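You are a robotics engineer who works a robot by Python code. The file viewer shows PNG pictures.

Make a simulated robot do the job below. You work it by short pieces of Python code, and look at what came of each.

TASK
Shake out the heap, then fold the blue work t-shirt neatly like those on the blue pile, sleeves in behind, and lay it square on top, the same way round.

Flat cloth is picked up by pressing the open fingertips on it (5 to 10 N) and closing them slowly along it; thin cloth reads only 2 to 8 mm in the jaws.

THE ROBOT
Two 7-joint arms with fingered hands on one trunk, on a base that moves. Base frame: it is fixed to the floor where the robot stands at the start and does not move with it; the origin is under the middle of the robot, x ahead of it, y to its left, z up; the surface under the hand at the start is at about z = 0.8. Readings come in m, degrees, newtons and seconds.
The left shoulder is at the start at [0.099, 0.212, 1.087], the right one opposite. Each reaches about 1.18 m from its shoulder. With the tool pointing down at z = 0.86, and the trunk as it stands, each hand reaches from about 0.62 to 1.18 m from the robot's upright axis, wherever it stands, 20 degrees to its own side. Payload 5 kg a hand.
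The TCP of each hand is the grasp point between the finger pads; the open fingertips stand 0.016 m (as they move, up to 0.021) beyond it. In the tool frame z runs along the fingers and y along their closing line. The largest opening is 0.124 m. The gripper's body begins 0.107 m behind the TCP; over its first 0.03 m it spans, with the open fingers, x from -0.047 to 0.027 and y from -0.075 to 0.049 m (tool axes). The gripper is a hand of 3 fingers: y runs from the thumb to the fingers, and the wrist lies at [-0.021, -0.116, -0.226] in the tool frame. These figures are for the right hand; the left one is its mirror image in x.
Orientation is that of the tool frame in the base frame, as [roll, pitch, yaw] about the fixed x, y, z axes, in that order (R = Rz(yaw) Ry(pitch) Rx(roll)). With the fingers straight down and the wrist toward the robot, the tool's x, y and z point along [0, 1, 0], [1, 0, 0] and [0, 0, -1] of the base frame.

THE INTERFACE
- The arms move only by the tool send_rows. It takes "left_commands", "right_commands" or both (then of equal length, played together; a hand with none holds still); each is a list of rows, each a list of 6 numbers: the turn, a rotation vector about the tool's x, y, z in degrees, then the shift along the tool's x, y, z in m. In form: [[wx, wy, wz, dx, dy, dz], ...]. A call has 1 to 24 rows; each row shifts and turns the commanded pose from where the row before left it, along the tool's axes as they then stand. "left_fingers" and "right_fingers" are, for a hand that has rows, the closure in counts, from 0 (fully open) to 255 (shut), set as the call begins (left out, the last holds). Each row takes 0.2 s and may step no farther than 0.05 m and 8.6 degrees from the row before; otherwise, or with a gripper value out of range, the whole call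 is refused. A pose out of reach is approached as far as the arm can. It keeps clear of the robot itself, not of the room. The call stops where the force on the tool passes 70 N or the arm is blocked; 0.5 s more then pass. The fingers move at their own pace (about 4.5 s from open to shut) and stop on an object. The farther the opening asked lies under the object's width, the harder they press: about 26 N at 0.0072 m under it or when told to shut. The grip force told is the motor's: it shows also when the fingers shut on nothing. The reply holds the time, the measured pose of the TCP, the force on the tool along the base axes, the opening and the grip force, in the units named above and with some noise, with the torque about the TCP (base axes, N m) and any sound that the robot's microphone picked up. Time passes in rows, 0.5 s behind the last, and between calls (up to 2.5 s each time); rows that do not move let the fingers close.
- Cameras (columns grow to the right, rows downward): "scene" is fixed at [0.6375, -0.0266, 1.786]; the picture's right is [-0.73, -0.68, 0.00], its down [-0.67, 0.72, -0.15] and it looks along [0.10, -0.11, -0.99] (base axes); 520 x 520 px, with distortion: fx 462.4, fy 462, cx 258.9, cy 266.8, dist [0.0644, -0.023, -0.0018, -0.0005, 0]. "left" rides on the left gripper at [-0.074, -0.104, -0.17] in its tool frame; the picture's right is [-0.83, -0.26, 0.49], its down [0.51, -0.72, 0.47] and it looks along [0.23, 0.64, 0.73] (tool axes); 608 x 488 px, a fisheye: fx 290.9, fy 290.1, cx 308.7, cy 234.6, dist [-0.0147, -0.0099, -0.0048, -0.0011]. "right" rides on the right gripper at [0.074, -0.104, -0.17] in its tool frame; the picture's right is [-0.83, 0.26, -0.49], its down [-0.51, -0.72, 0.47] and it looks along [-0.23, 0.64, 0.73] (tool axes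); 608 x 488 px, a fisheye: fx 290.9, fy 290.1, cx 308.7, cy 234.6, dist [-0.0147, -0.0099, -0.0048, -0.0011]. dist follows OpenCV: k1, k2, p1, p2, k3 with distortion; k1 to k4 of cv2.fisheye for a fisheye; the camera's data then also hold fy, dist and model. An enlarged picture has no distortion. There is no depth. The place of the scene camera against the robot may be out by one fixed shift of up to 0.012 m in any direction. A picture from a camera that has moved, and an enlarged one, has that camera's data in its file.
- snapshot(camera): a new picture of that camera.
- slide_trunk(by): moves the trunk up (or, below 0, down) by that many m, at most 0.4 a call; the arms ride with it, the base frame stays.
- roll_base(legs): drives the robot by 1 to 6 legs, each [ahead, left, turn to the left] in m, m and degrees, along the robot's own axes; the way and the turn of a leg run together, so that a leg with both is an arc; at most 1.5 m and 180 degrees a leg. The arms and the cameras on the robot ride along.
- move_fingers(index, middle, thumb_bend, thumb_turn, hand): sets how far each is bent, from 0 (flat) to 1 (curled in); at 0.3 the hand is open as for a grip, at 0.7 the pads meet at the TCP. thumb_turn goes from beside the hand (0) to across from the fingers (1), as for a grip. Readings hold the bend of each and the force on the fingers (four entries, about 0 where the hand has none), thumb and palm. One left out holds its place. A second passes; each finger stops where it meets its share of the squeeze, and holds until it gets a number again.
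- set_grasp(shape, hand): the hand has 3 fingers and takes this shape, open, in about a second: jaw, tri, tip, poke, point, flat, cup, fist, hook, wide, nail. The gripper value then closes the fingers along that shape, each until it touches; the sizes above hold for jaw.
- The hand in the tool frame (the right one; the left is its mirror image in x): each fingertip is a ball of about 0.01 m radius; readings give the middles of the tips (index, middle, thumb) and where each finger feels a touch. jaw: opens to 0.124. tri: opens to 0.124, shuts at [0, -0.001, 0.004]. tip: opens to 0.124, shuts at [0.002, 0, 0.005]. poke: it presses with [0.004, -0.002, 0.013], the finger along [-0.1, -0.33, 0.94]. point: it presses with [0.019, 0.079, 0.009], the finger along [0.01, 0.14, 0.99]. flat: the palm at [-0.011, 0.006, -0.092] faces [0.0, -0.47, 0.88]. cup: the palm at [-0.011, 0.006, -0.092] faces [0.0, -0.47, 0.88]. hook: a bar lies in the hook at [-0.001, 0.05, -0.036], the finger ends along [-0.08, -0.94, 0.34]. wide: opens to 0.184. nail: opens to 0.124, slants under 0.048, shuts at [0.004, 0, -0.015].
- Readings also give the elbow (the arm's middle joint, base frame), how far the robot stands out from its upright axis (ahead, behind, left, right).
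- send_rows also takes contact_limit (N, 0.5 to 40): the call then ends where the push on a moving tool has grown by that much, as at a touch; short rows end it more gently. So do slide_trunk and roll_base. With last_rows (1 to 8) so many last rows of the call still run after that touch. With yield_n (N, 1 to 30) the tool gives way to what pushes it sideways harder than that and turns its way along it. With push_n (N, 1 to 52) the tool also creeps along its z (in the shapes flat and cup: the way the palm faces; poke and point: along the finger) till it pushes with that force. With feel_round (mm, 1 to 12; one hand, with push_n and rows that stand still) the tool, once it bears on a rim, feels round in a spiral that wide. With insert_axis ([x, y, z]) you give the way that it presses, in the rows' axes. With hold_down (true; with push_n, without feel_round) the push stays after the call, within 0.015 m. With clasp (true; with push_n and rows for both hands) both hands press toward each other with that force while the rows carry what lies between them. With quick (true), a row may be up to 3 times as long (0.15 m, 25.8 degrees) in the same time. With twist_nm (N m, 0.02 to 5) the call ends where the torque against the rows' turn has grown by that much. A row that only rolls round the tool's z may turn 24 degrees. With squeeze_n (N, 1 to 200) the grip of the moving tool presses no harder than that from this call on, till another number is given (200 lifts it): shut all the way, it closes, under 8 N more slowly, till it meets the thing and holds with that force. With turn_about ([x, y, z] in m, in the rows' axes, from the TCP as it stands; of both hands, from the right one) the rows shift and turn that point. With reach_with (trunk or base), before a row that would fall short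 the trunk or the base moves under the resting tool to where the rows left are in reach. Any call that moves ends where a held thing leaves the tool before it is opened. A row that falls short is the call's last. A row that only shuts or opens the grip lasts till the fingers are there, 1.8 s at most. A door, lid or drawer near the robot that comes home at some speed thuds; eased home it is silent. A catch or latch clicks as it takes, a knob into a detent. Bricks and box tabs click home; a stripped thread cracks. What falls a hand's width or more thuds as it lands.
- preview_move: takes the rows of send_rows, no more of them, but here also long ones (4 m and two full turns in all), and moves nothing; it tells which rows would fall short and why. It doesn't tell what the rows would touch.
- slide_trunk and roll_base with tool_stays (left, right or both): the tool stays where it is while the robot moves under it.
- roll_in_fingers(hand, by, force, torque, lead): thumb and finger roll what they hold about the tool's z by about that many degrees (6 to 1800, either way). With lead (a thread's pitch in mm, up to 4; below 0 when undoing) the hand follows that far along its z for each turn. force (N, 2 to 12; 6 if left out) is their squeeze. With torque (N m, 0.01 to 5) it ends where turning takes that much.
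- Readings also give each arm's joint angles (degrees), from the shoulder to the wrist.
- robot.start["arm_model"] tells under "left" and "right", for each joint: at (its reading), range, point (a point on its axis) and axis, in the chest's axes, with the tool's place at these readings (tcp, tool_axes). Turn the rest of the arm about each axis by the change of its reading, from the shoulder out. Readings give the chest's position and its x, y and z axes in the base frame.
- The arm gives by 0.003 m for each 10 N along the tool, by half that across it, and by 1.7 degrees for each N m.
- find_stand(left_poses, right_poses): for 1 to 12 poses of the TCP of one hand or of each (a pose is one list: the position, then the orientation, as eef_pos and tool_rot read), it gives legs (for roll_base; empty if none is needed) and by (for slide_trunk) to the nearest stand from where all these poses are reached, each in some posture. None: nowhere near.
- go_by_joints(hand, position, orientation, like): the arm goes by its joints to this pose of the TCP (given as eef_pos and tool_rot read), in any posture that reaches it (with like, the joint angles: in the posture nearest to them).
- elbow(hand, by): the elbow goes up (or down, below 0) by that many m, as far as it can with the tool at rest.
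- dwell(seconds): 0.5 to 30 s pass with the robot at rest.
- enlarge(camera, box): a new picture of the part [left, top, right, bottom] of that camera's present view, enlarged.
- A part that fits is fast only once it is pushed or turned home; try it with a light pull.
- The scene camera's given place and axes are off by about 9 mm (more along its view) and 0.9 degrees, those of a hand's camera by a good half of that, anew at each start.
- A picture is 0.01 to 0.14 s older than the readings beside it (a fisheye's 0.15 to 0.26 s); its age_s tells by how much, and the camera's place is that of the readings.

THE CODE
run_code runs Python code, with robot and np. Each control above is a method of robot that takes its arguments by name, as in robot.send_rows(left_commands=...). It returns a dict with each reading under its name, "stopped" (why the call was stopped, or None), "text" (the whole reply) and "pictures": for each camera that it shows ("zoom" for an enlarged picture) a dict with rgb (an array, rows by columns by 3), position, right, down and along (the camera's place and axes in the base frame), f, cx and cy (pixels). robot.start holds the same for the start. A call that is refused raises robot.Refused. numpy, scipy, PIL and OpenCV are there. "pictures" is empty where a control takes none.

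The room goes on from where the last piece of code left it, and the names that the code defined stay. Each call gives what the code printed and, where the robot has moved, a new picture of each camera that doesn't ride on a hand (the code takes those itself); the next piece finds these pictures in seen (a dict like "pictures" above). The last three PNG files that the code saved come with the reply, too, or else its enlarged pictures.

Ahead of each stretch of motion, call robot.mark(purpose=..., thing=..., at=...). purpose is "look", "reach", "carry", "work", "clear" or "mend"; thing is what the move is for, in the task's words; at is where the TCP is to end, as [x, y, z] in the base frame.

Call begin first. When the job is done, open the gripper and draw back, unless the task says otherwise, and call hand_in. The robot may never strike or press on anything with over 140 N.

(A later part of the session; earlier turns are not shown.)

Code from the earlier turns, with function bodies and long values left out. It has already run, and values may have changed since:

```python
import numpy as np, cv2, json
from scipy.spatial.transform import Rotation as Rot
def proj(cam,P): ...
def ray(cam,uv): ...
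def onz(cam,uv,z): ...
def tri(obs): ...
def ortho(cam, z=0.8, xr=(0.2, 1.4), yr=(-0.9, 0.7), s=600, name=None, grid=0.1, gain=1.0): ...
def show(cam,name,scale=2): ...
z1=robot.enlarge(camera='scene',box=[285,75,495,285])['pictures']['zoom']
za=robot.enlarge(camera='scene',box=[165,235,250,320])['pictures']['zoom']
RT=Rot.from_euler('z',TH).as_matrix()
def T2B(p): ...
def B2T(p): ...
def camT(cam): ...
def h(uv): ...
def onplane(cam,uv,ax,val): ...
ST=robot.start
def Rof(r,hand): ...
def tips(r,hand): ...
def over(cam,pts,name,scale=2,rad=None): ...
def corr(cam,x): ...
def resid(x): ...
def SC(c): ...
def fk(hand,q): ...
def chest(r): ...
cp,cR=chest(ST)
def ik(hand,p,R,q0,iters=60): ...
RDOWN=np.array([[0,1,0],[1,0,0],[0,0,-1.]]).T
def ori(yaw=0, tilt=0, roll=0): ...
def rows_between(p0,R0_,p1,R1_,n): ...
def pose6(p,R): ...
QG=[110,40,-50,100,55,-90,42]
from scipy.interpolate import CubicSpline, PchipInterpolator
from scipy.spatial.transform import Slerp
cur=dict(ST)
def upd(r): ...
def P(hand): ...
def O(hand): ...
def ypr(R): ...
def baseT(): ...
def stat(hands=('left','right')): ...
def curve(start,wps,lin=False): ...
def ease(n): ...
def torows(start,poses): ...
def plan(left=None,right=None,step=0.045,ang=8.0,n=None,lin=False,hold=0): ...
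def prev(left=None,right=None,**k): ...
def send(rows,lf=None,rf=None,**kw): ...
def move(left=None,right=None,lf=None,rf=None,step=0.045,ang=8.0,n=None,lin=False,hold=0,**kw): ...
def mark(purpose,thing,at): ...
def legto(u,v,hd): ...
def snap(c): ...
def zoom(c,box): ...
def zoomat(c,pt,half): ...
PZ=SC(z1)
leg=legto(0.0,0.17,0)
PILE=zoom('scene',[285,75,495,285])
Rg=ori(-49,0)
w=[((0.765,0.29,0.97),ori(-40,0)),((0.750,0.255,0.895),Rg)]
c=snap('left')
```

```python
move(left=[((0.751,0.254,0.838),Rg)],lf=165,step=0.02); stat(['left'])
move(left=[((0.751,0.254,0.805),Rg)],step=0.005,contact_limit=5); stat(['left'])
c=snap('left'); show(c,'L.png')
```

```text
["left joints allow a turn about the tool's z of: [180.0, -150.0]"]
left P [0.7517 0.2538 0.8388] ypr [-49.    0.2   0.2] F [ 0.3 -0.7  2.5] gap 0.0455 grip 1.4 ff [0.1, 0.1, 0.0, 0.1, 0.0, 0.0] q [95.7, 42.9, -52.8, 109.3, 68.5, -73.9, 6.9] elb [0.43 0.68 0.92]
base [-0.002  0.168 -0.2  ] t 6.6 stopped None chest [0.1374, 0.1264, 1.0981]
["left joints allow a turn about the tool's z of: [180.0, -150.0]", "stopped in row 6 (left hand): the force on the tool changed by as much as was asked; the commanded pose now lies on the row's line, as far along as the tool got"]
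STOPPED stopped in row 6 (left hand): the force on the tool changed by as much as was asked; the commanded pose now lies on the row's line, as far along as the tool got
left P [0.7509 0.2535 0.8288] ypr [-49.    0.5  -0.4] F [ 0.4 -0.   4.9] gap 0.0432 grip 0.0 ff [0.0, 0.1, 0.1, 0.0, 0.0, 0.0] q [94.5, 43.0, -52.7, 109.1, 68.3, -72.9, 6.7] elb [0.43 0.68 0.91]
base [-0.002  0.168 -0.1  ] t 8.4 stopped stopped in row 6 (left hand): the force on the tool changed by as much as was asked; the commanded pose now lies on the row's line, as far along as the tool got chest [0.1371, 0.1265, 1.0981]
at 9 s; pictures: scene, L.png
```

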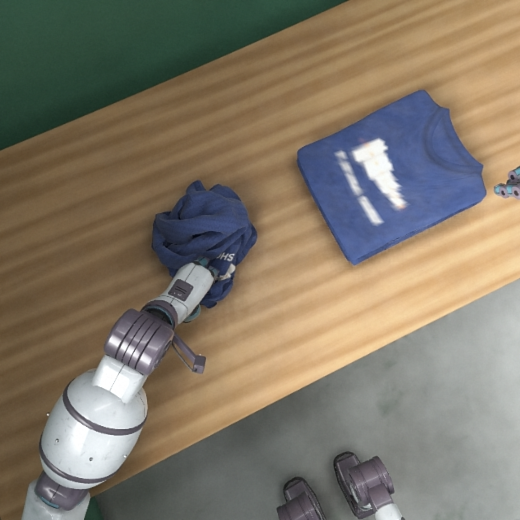

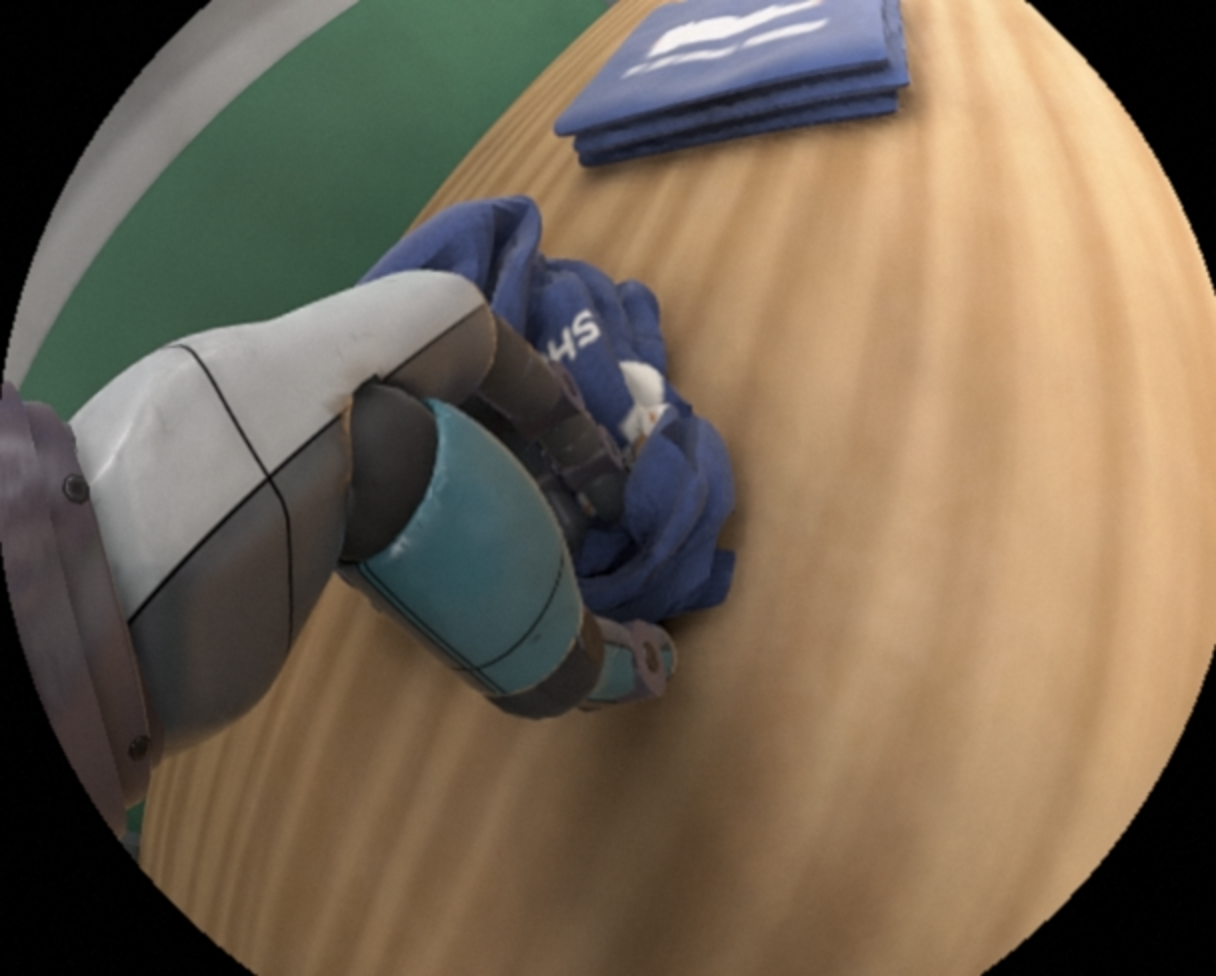

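```python
r=send({'left':[[0.]*6]*9},lf=255,push_n=7); stat(['left']); print(cur['left_fingertips'])
c=zoomat('left',P('left'),70); show(c,'L.png')
```

```text
["left joints allow a turn about the tool's z of: [180.0, -150.0]"]
left P [0.7513 0.2531 0.8276] ypr [-48.9   0.1  -0.1] F [ 2.9 -0.8  6.7] gap 0.0026 grip 26.0 ff [0.0, 0.0, 0.0, 0.0, 0.1, 0.0] q [94.6, 42.8, -52.9, 109.1, 67.9, -73.2, 6.8] elb [0.43 0.68 0.91]
base [-0.002  0.168 -0.2  ] t 13.1 stopped None chest [0.1371, 0.1265, 1.0981]
[[-0.0099, 0.0088, 0.0048], [0.0159, 0.0088, 0.0047], [-0.0006, -0.0129, 0.0034]]
at 13 s; pictures: scene, L.png
```

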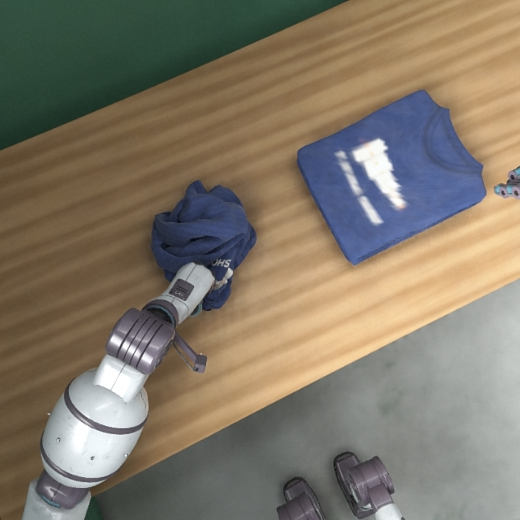

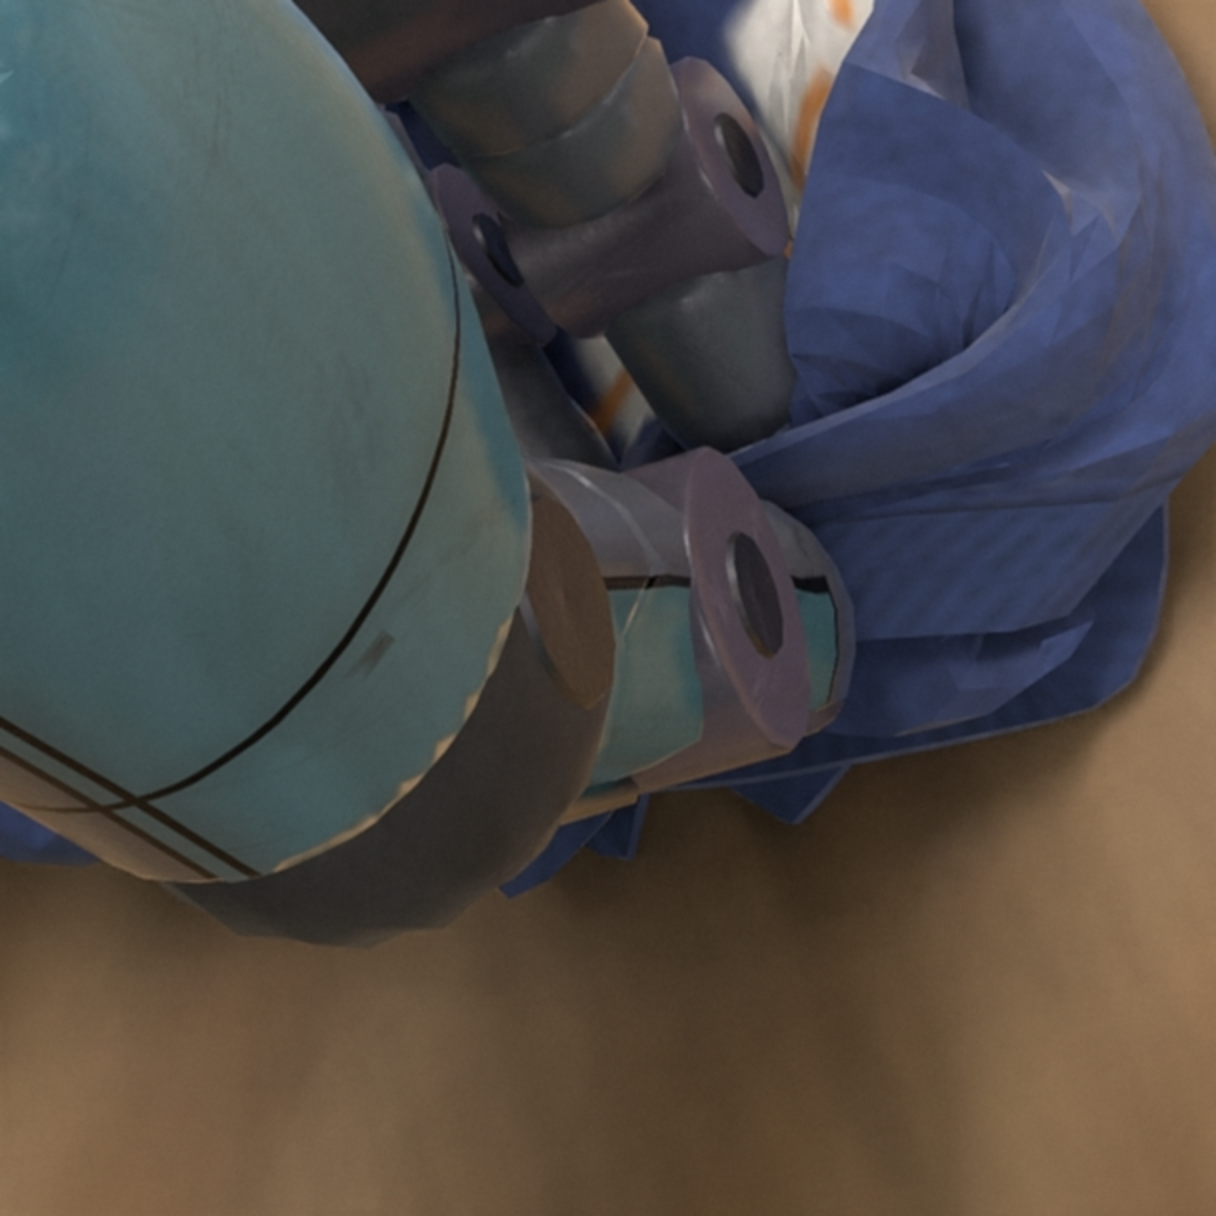

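```python
w=[((0.76,0.255,0.93),ori(-47,3)),((0.80,0.27,1.15),ori(-38,25))]
prev(left=w+[((0.88,0.30,1.56),ori(-20,65))])
mark('work','heap (lift and shake out)',(0.88,0.30,1.56))
move(left=w,step=0.035); stat(['left'])
c=snap('left'); show(c,'L.png'); c=snap('right'); show(c,'R.png')
```

```text
19 rows; every row is in reach
left fingertips at the last pose, as now bent (base frame): [[0.932, -0.051, 1.562], [0.949, -0.03, 1.562], [0.93, -0.036, 1.543]]
["left joints allow a turn about the tool's z of: [180.0, -150.0]"]
left P [0.8011 0.2708 1.1465] ypr [-38.3  24.4  -0.2] F [ 0.  -0.9 -0.3] gap 0.0023 grip 26.5 ff [0.1, 0.0, 0.1, 0.1, 0.0, 0.0] q [109.7, 41.7, -38.5, 107.8, 69.6, -73.3, 17.0] elb [0.47 0.68 1.01]
base [-0.002  0.168 -0.2  ] t 15.7 stopped None chest [0.1377, 0.1265, 1.0989]
at 17 s; pictures: scene, L.png, R.png
```

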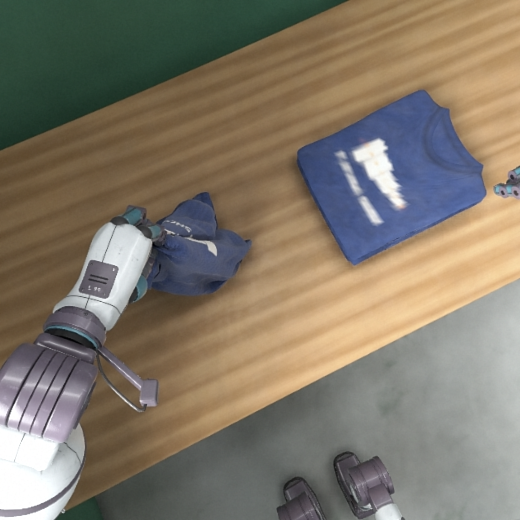

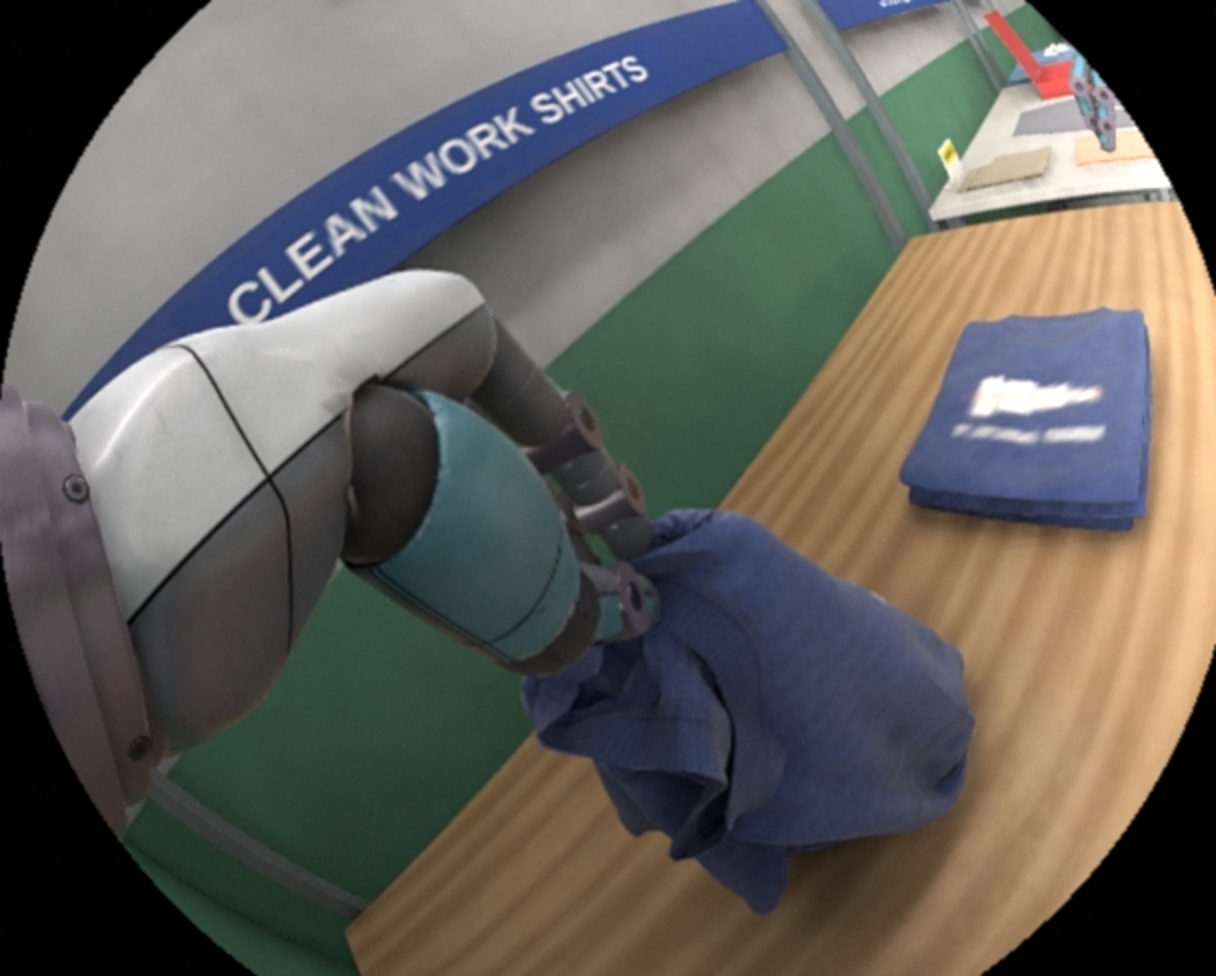

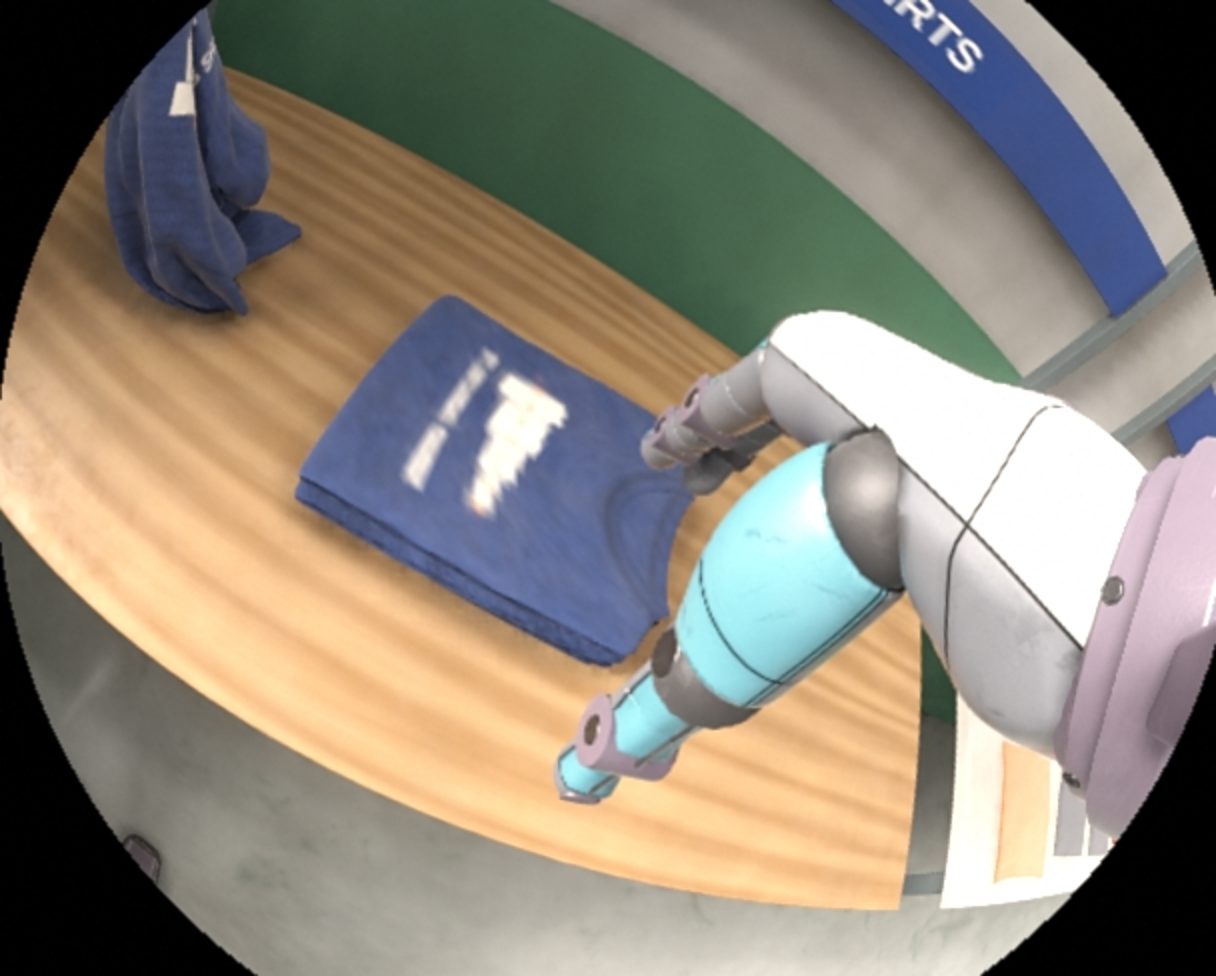

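```python
move(left=[((0.88,0.30,1.56),ori(-25,60))],step=0.045,hold=2); stat(['left'])
c=snap('left'); show(c,'L.png'); c=zoom('right',[0,0,200,200]); show(c,'R.png',2)
```

```text
["left joints allow a turn about the tool's z of: [100.0, -160.0]"]
left P [0.879  0.3012 1.5594] ypr [-24.5  60.3  -0.4] F [-1.3 -1.  -1.3] gap 0.002 grip 26.1 ff [0.1, 0.0, 0.0, 0.0, 0.0, 0.0] q [135.1, 28.7, -33.3, 82.3, 51.5, -59.8, 18.6] elb [0.52 0.59 1.18]
base [-0.002  0.168 -0.2  ] t 21.0 stopped None chest [0.1379, 0.1265, 1.0984]
at 22 s; pictures: scene, L.png, R.png
```

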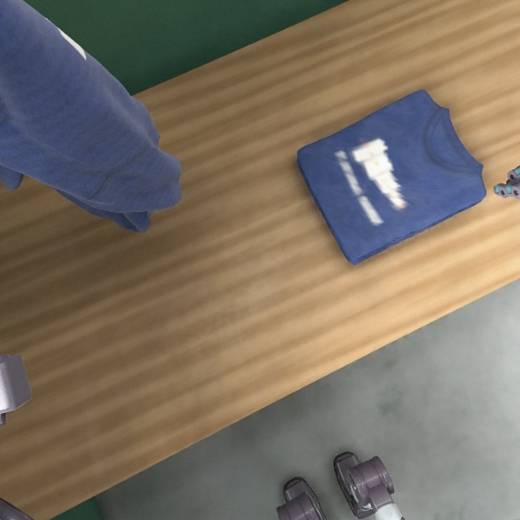

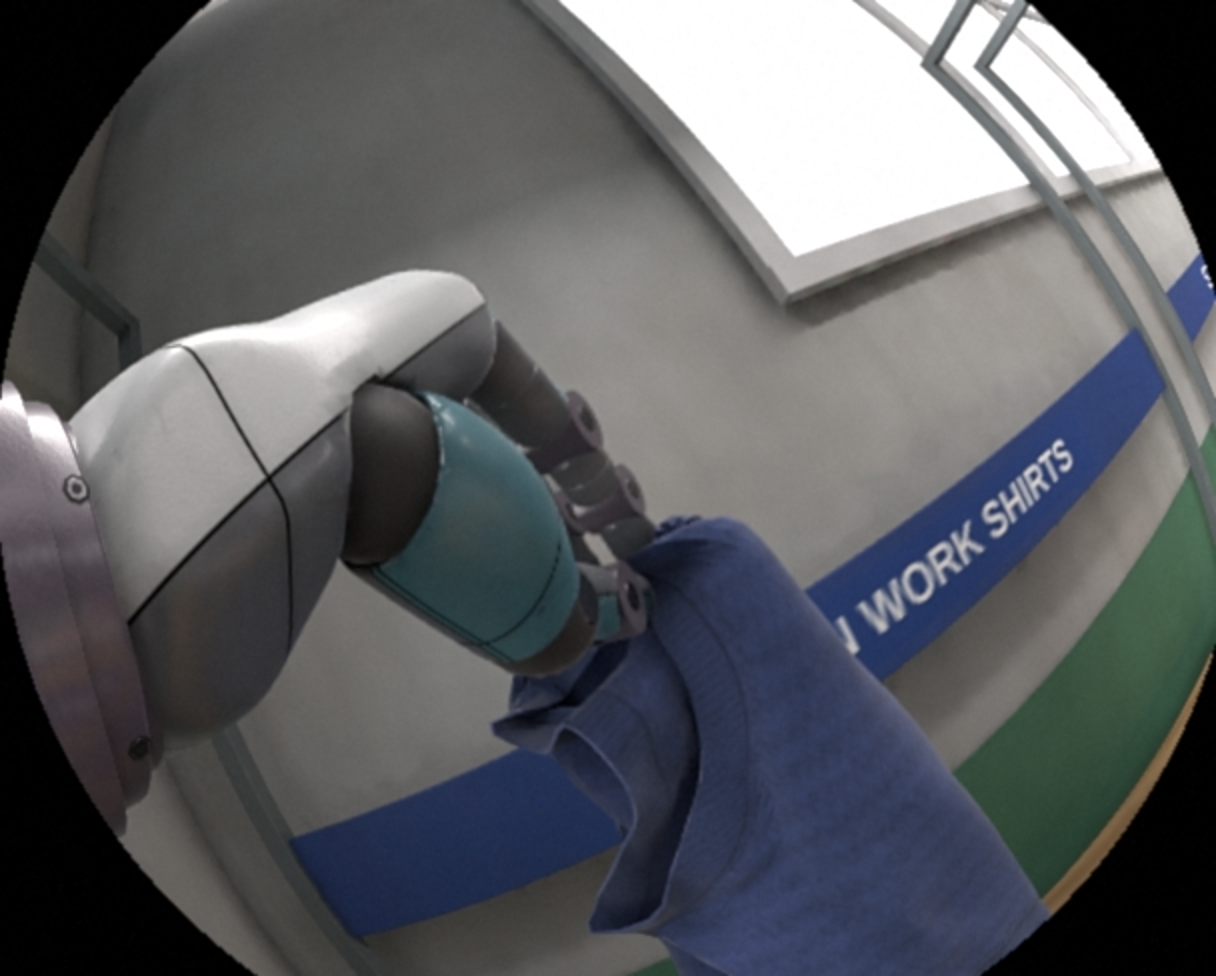

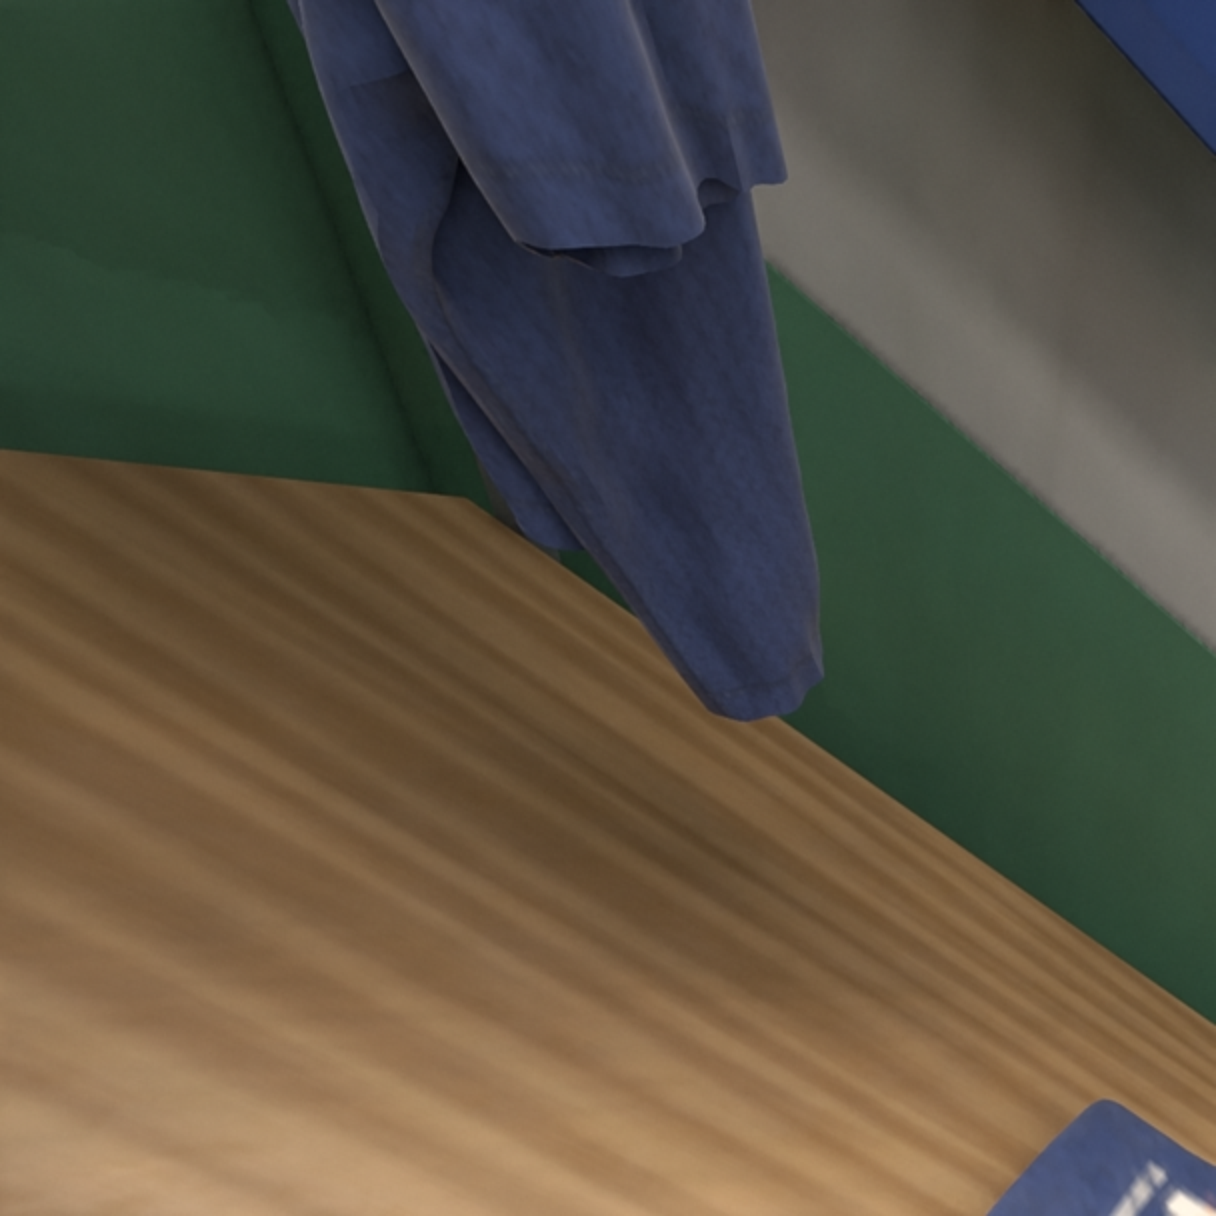

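```python
cs=zoom('scene',[0,0,260,260]); show(cs,'z1.png')
cr=snap('right'); show(cr,'R.png')
print(tri([(cs,h((722,740))),(c,h((760,715)))]))
for uv in [(460,310),(450,453)]: print(onz(cr,uv,0.8))
```

```text
(array([0.91166679, 0.19042253, 1.00904515]), array([0.0029, 0.0029]))
[ 0.97078577 -0.92325541  0.8       ]
[ 0.50043435 -0.92528734  0.8       ]
at 23 s; pictures: z1.png, R.png
```

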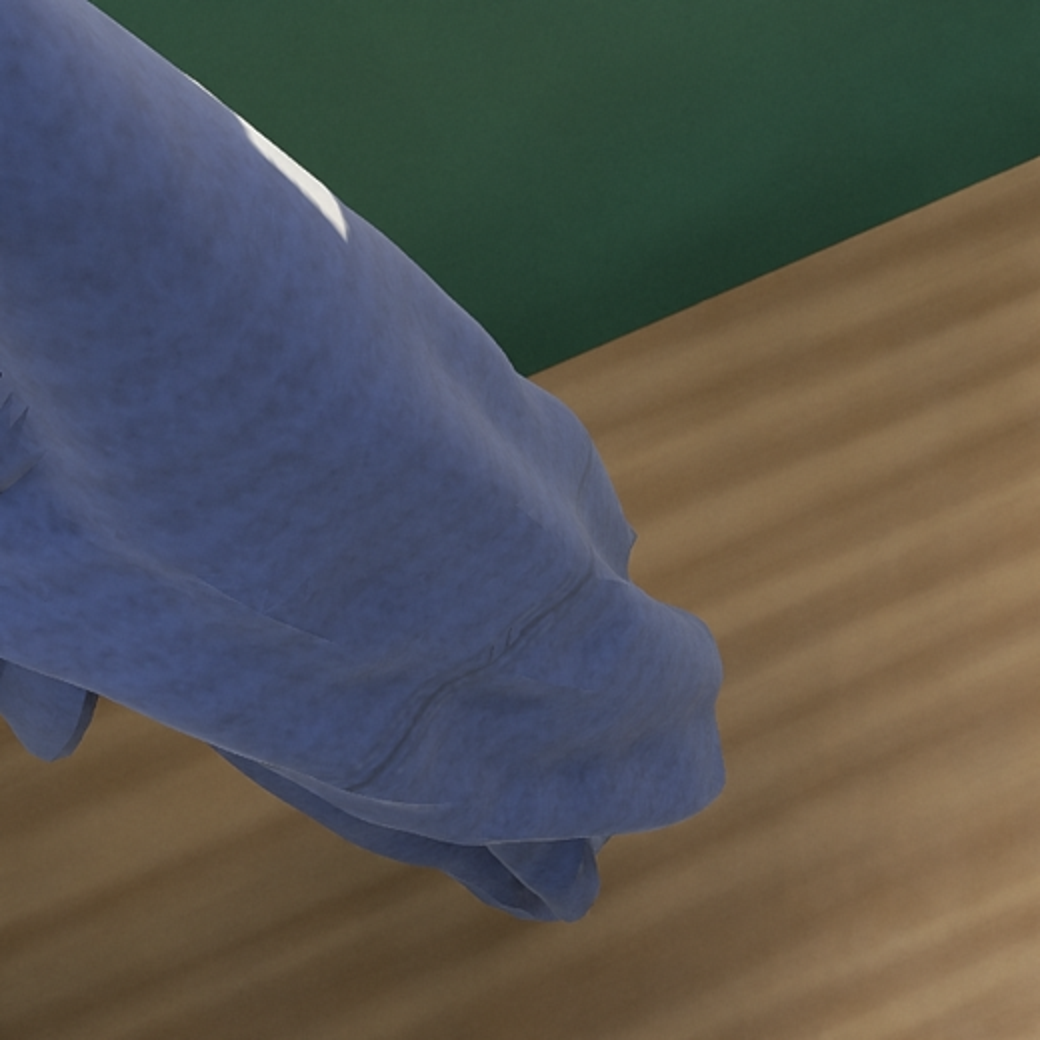

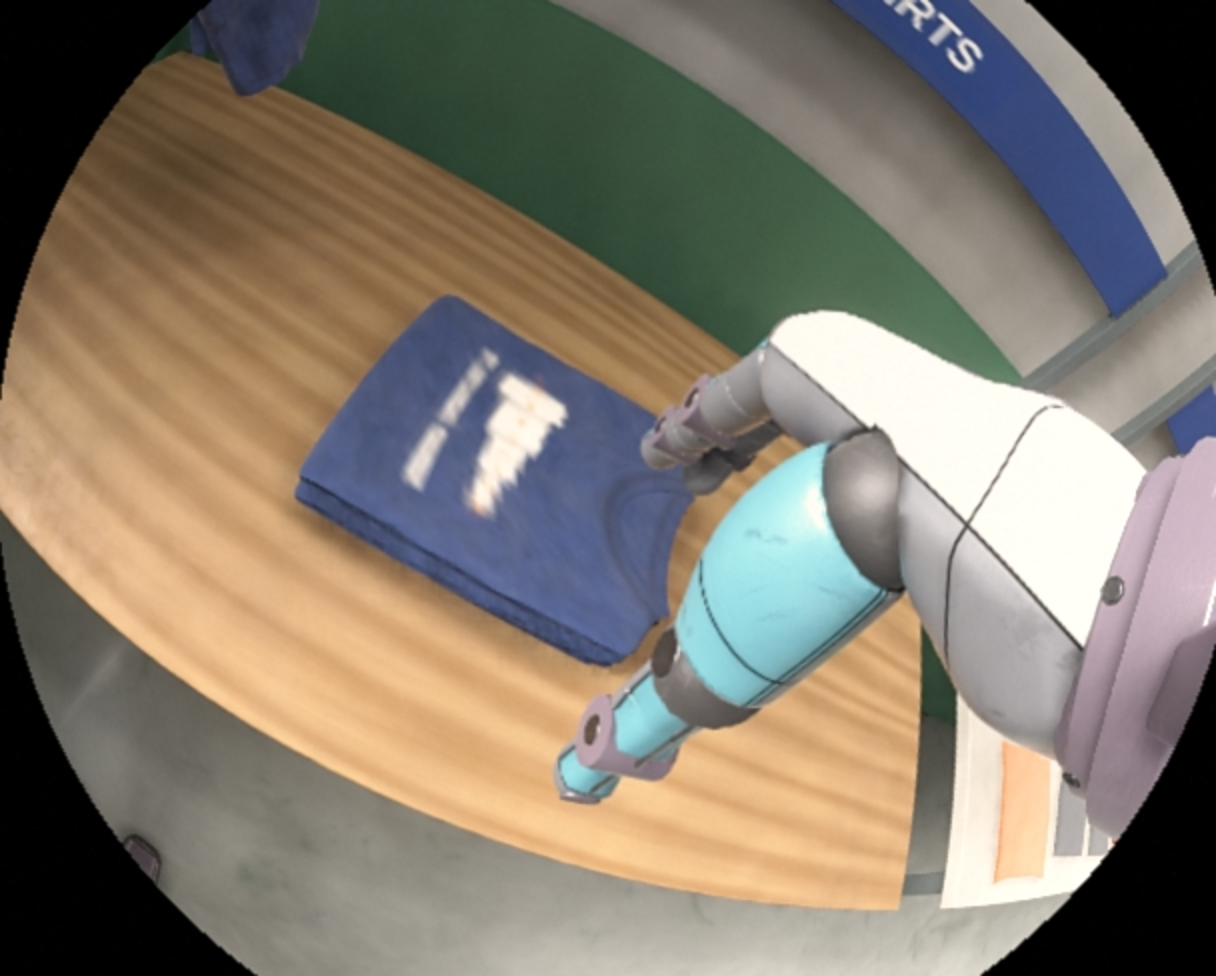

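```python
def vrows(hd,deltas):
    R=O(hd); return [[0.,0.,0.]+[float(x) for x in R.T@np.array(d,float)] for d in deltas]
Z=(0,0,0)
mark('work','heap (shake out)',P('left'))
send({'left':vrows('left',[(0,0,.08),Z,(0,0,-.12),Z,(0,0,.12),Z,(0,0,-.12),Z,(0,0,.04),Z,Z])},quick=True); stat(['left'])
w1=[((0.76,0.32,1.55),ori(-8,58)),((0.66,0.32,1.42),ori(5,55))]
w2=[((0.72,0.32,1.27),ori(5,48)),((0.88,0.31,1.04),ori(5,35)),((1.05,0.30,0.87),ori(5,20))]
prev(left=w1+w2)
c=zoom('right',[0,0,200,200]); show(c,'R.png',1)
```

```text
["left joints allow a turn about the tool's z of: [100.0, -160.0]"]
left P [0.8784 0.3006 1.5597] ypr [-24.6  60.3  -0.2] F [-1.2 -0.8 -1.2] gap 0.002 grip 26.0 ff [0.1, 0.1, 0.0, 0.0, 0.0, 0.1] q [134.9, 28.6, -33.2, 82.5, 51.4, -59.8, 18.6] elb [0.52 0.59 1.18]
base [-0.002  0.168 -0.1  ] t 26.1 stopped None chest [0.1376, 0.1264, 1.0991]
27 rows; every row is in reach
left fingertips at the last pose, as now bent (base frame): [[1.095, -0.108, 0.868], [1.103, -0.084, 0.869], [1.078, -0.093, 0.863]]
at 27 s; pictures: scene, R.png
```

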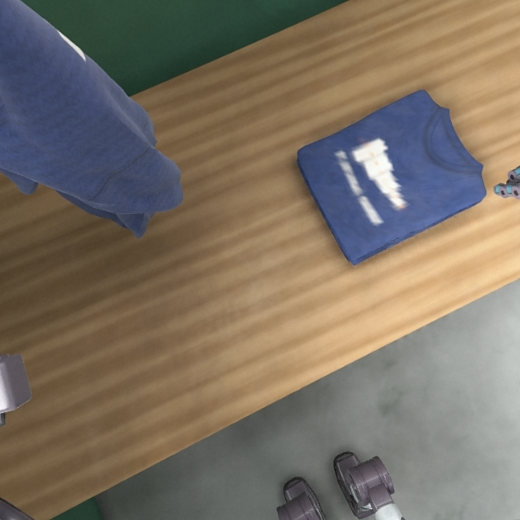

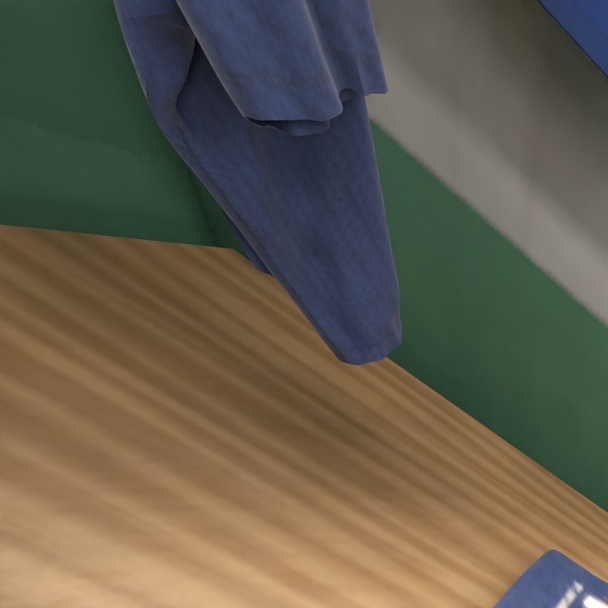

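```python
mark('work','blue work t-shirt (lay out to find the shoulders)',(1.05,0.30,0.87))
move(left=[((0.75,0.32,1.54),ori(-8,58)),((0.64,0.32,1.44),ori(5,55))],step=0.04,hold=1); stat(['left'])
cs=snap('scene'); show(cs,'z1.png',1)
move(left=[((0.70,0.315,1.28),ori(5,48)),((0.87,0.30,1.04),ori(5,35)),((1.07,0.28,0.86),ori(5,15))],step=0.045); stat(['left'])
c=snap('left'); show(c,'L.png'); c=snap('right'); show(c,'R.png')
```

```text
["left joints allow a turn about the tool's z of: [160.0, -30.0]"]
left P [0.6402 0.3213 1.4397] ypr [ 5.1 55.1 -0.2] F [-1.1 -1.  -2.4] gap 0.0017 grip 25.8 ff [0.1, 0.1, 0.0, 0.0, 0.0, 0.0] q [138.1, 37.6, -39.9, 125.5, 32.8, -108.3, 51.4] elb [0.48 0.65 1.19]
base [-0.002  0.168 -0.2  ] t 29.3 stopped None chest [0.1376, 0.1266, 1.0981]
["left joints allow a turn about the tool's z of: [90.0, -80.0]"]
left P [1.0685 0.282  0.859 ] ypr [ 4.9 14.7  0.2] F [-0.4 -0.4 -0.7] gap 0.0017 grip 26.3 ff [0.0, 0.0, 0.0, 0.1, 0.0, 0.0] q [107.7, 22.1, -59.9, 67.7, 28.7, -65.8, 46.8] elb [0.54 0.53 0.96]
base [-0.002  0.168 -0.1  ] t 34.2 stopped None chest [0.1375, 0.1266, 1.0983]
at 35 s; pictures: scene, z1.png, L.png, R.png
```

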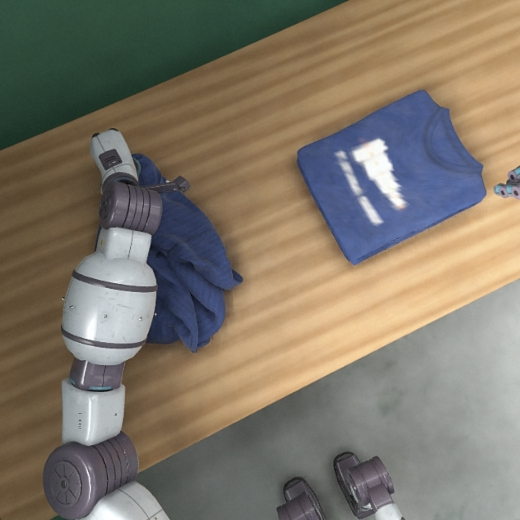

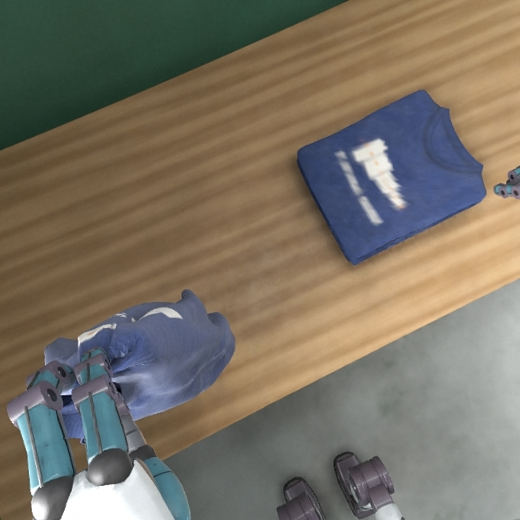

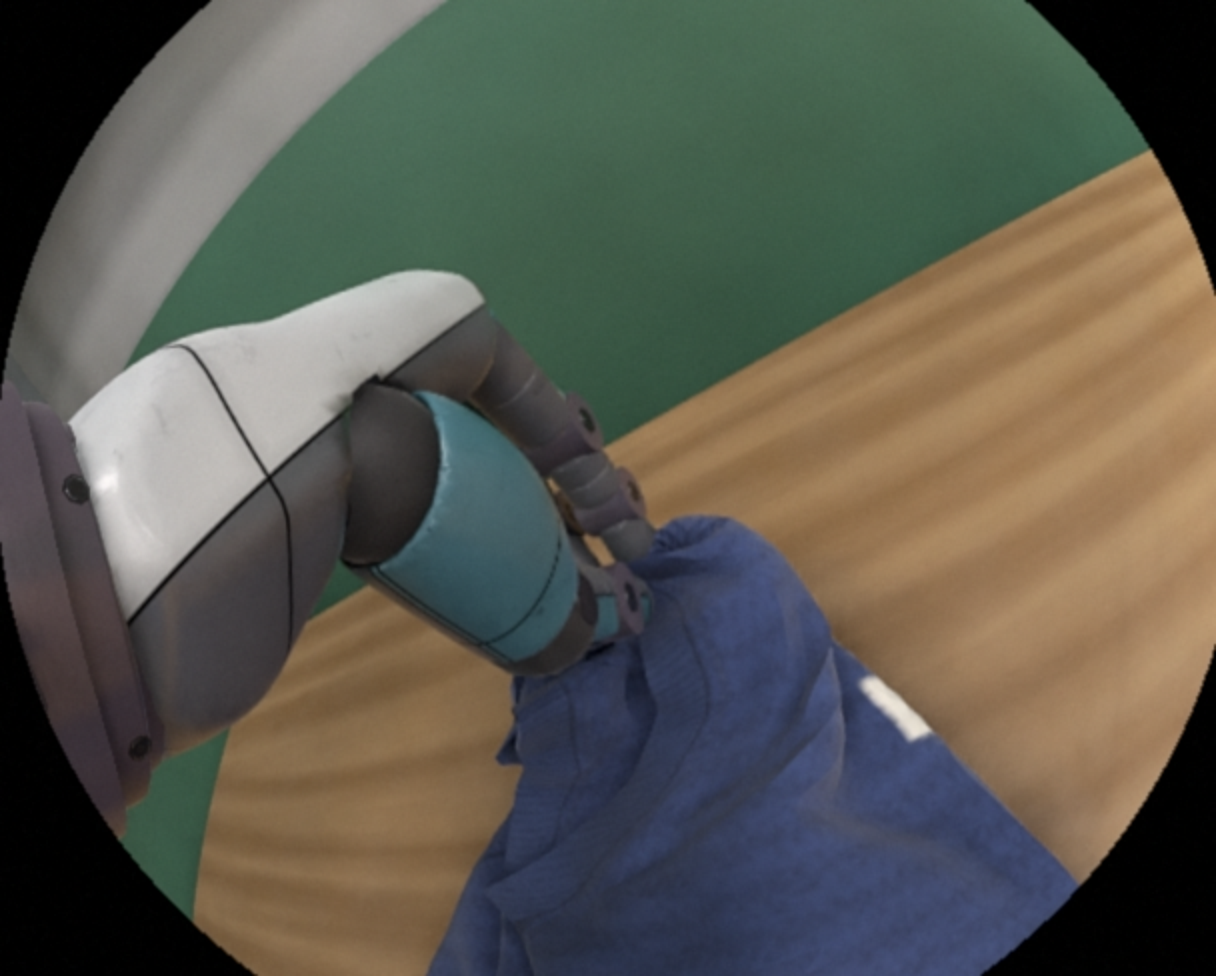

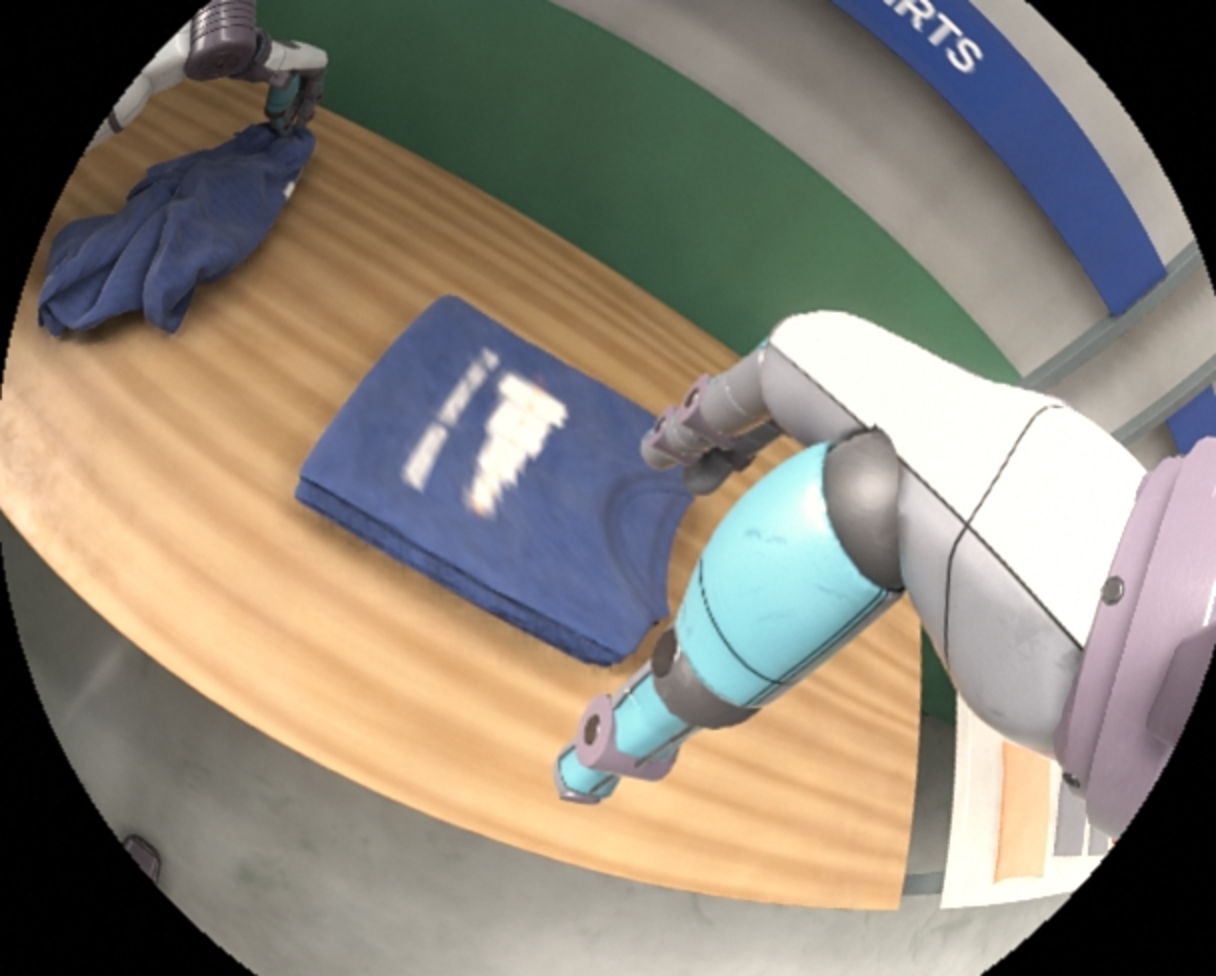

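```python
mark('clear','collar of the blue work t-shirt',(0.92,0.50,1.02))
send({'left':[[0.]*6]*2},lf=150)
move(left=[((1.065,0.29,0.92),ori(0,12)),((0.92,0.50,1.02),ori(-35,0))],step=0.04)
mark('reach','shoulders of the blue work t-shirt',(0.88,0.04,1.02))
p6=pose6(T2B((0.88,0.04,1.02)),RT@ori(35,0))
r=upd(robot.go_by_joints(hand='right',position=p6[:3],orientation=p6[3:],like=[105,40,-50,100,60,-80,15])); stat()
cs=zoom('scene',[50,120,290,360]); ortho(cs,z=0.83,xr=(0.55,1.15),yr=(0.05,0.55),s=1800,grid=0.05,name='o0.png',gain=1.4)
cl=snap('left'); show(cl,'L.png'); cr=snap('right'); show(cr,'R.png')
```

```text
["left joints allow a turn about the tool's z of: [90.0, -80.0]"]
["left joints allow a turn about the tool's z of: [70.0, -170.0]"]
left P [0.92   0.4995 1.0201] ypr [-34.8  -0.    0.2] F [ 0.3 -0.4  0.3] gap 0.0502 grip 0.1 ff [0.0, 0.0, 0.0, 0.0, 0.0, 0.0] q [114.3, 43.8, -46.7, 73.5, 77.6, -83.9, -12.1] elb [0.46 0.69 1.03]
right P [0.8799 0.0402 1.0203] ypr [35.1 -0.1 -0.2] F [0.1 0.1 0. ] gap 0.1237 grip 0.1 ff [0.0, 0.0, 0.0, 0.0, 0.1, 0.1] q [115.9, 35.2, -53.7, 87.1, 72.0, -83.2, 9.5] elb [ 0.5  -0.3   1.03]
base [-0.002  0.168 -0.2  ] t 45.2 stopped None chest [0.1379, 0.1266, 1.0979]
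at 45 s; pictures: scene, o0.png, L.png, R.png
```

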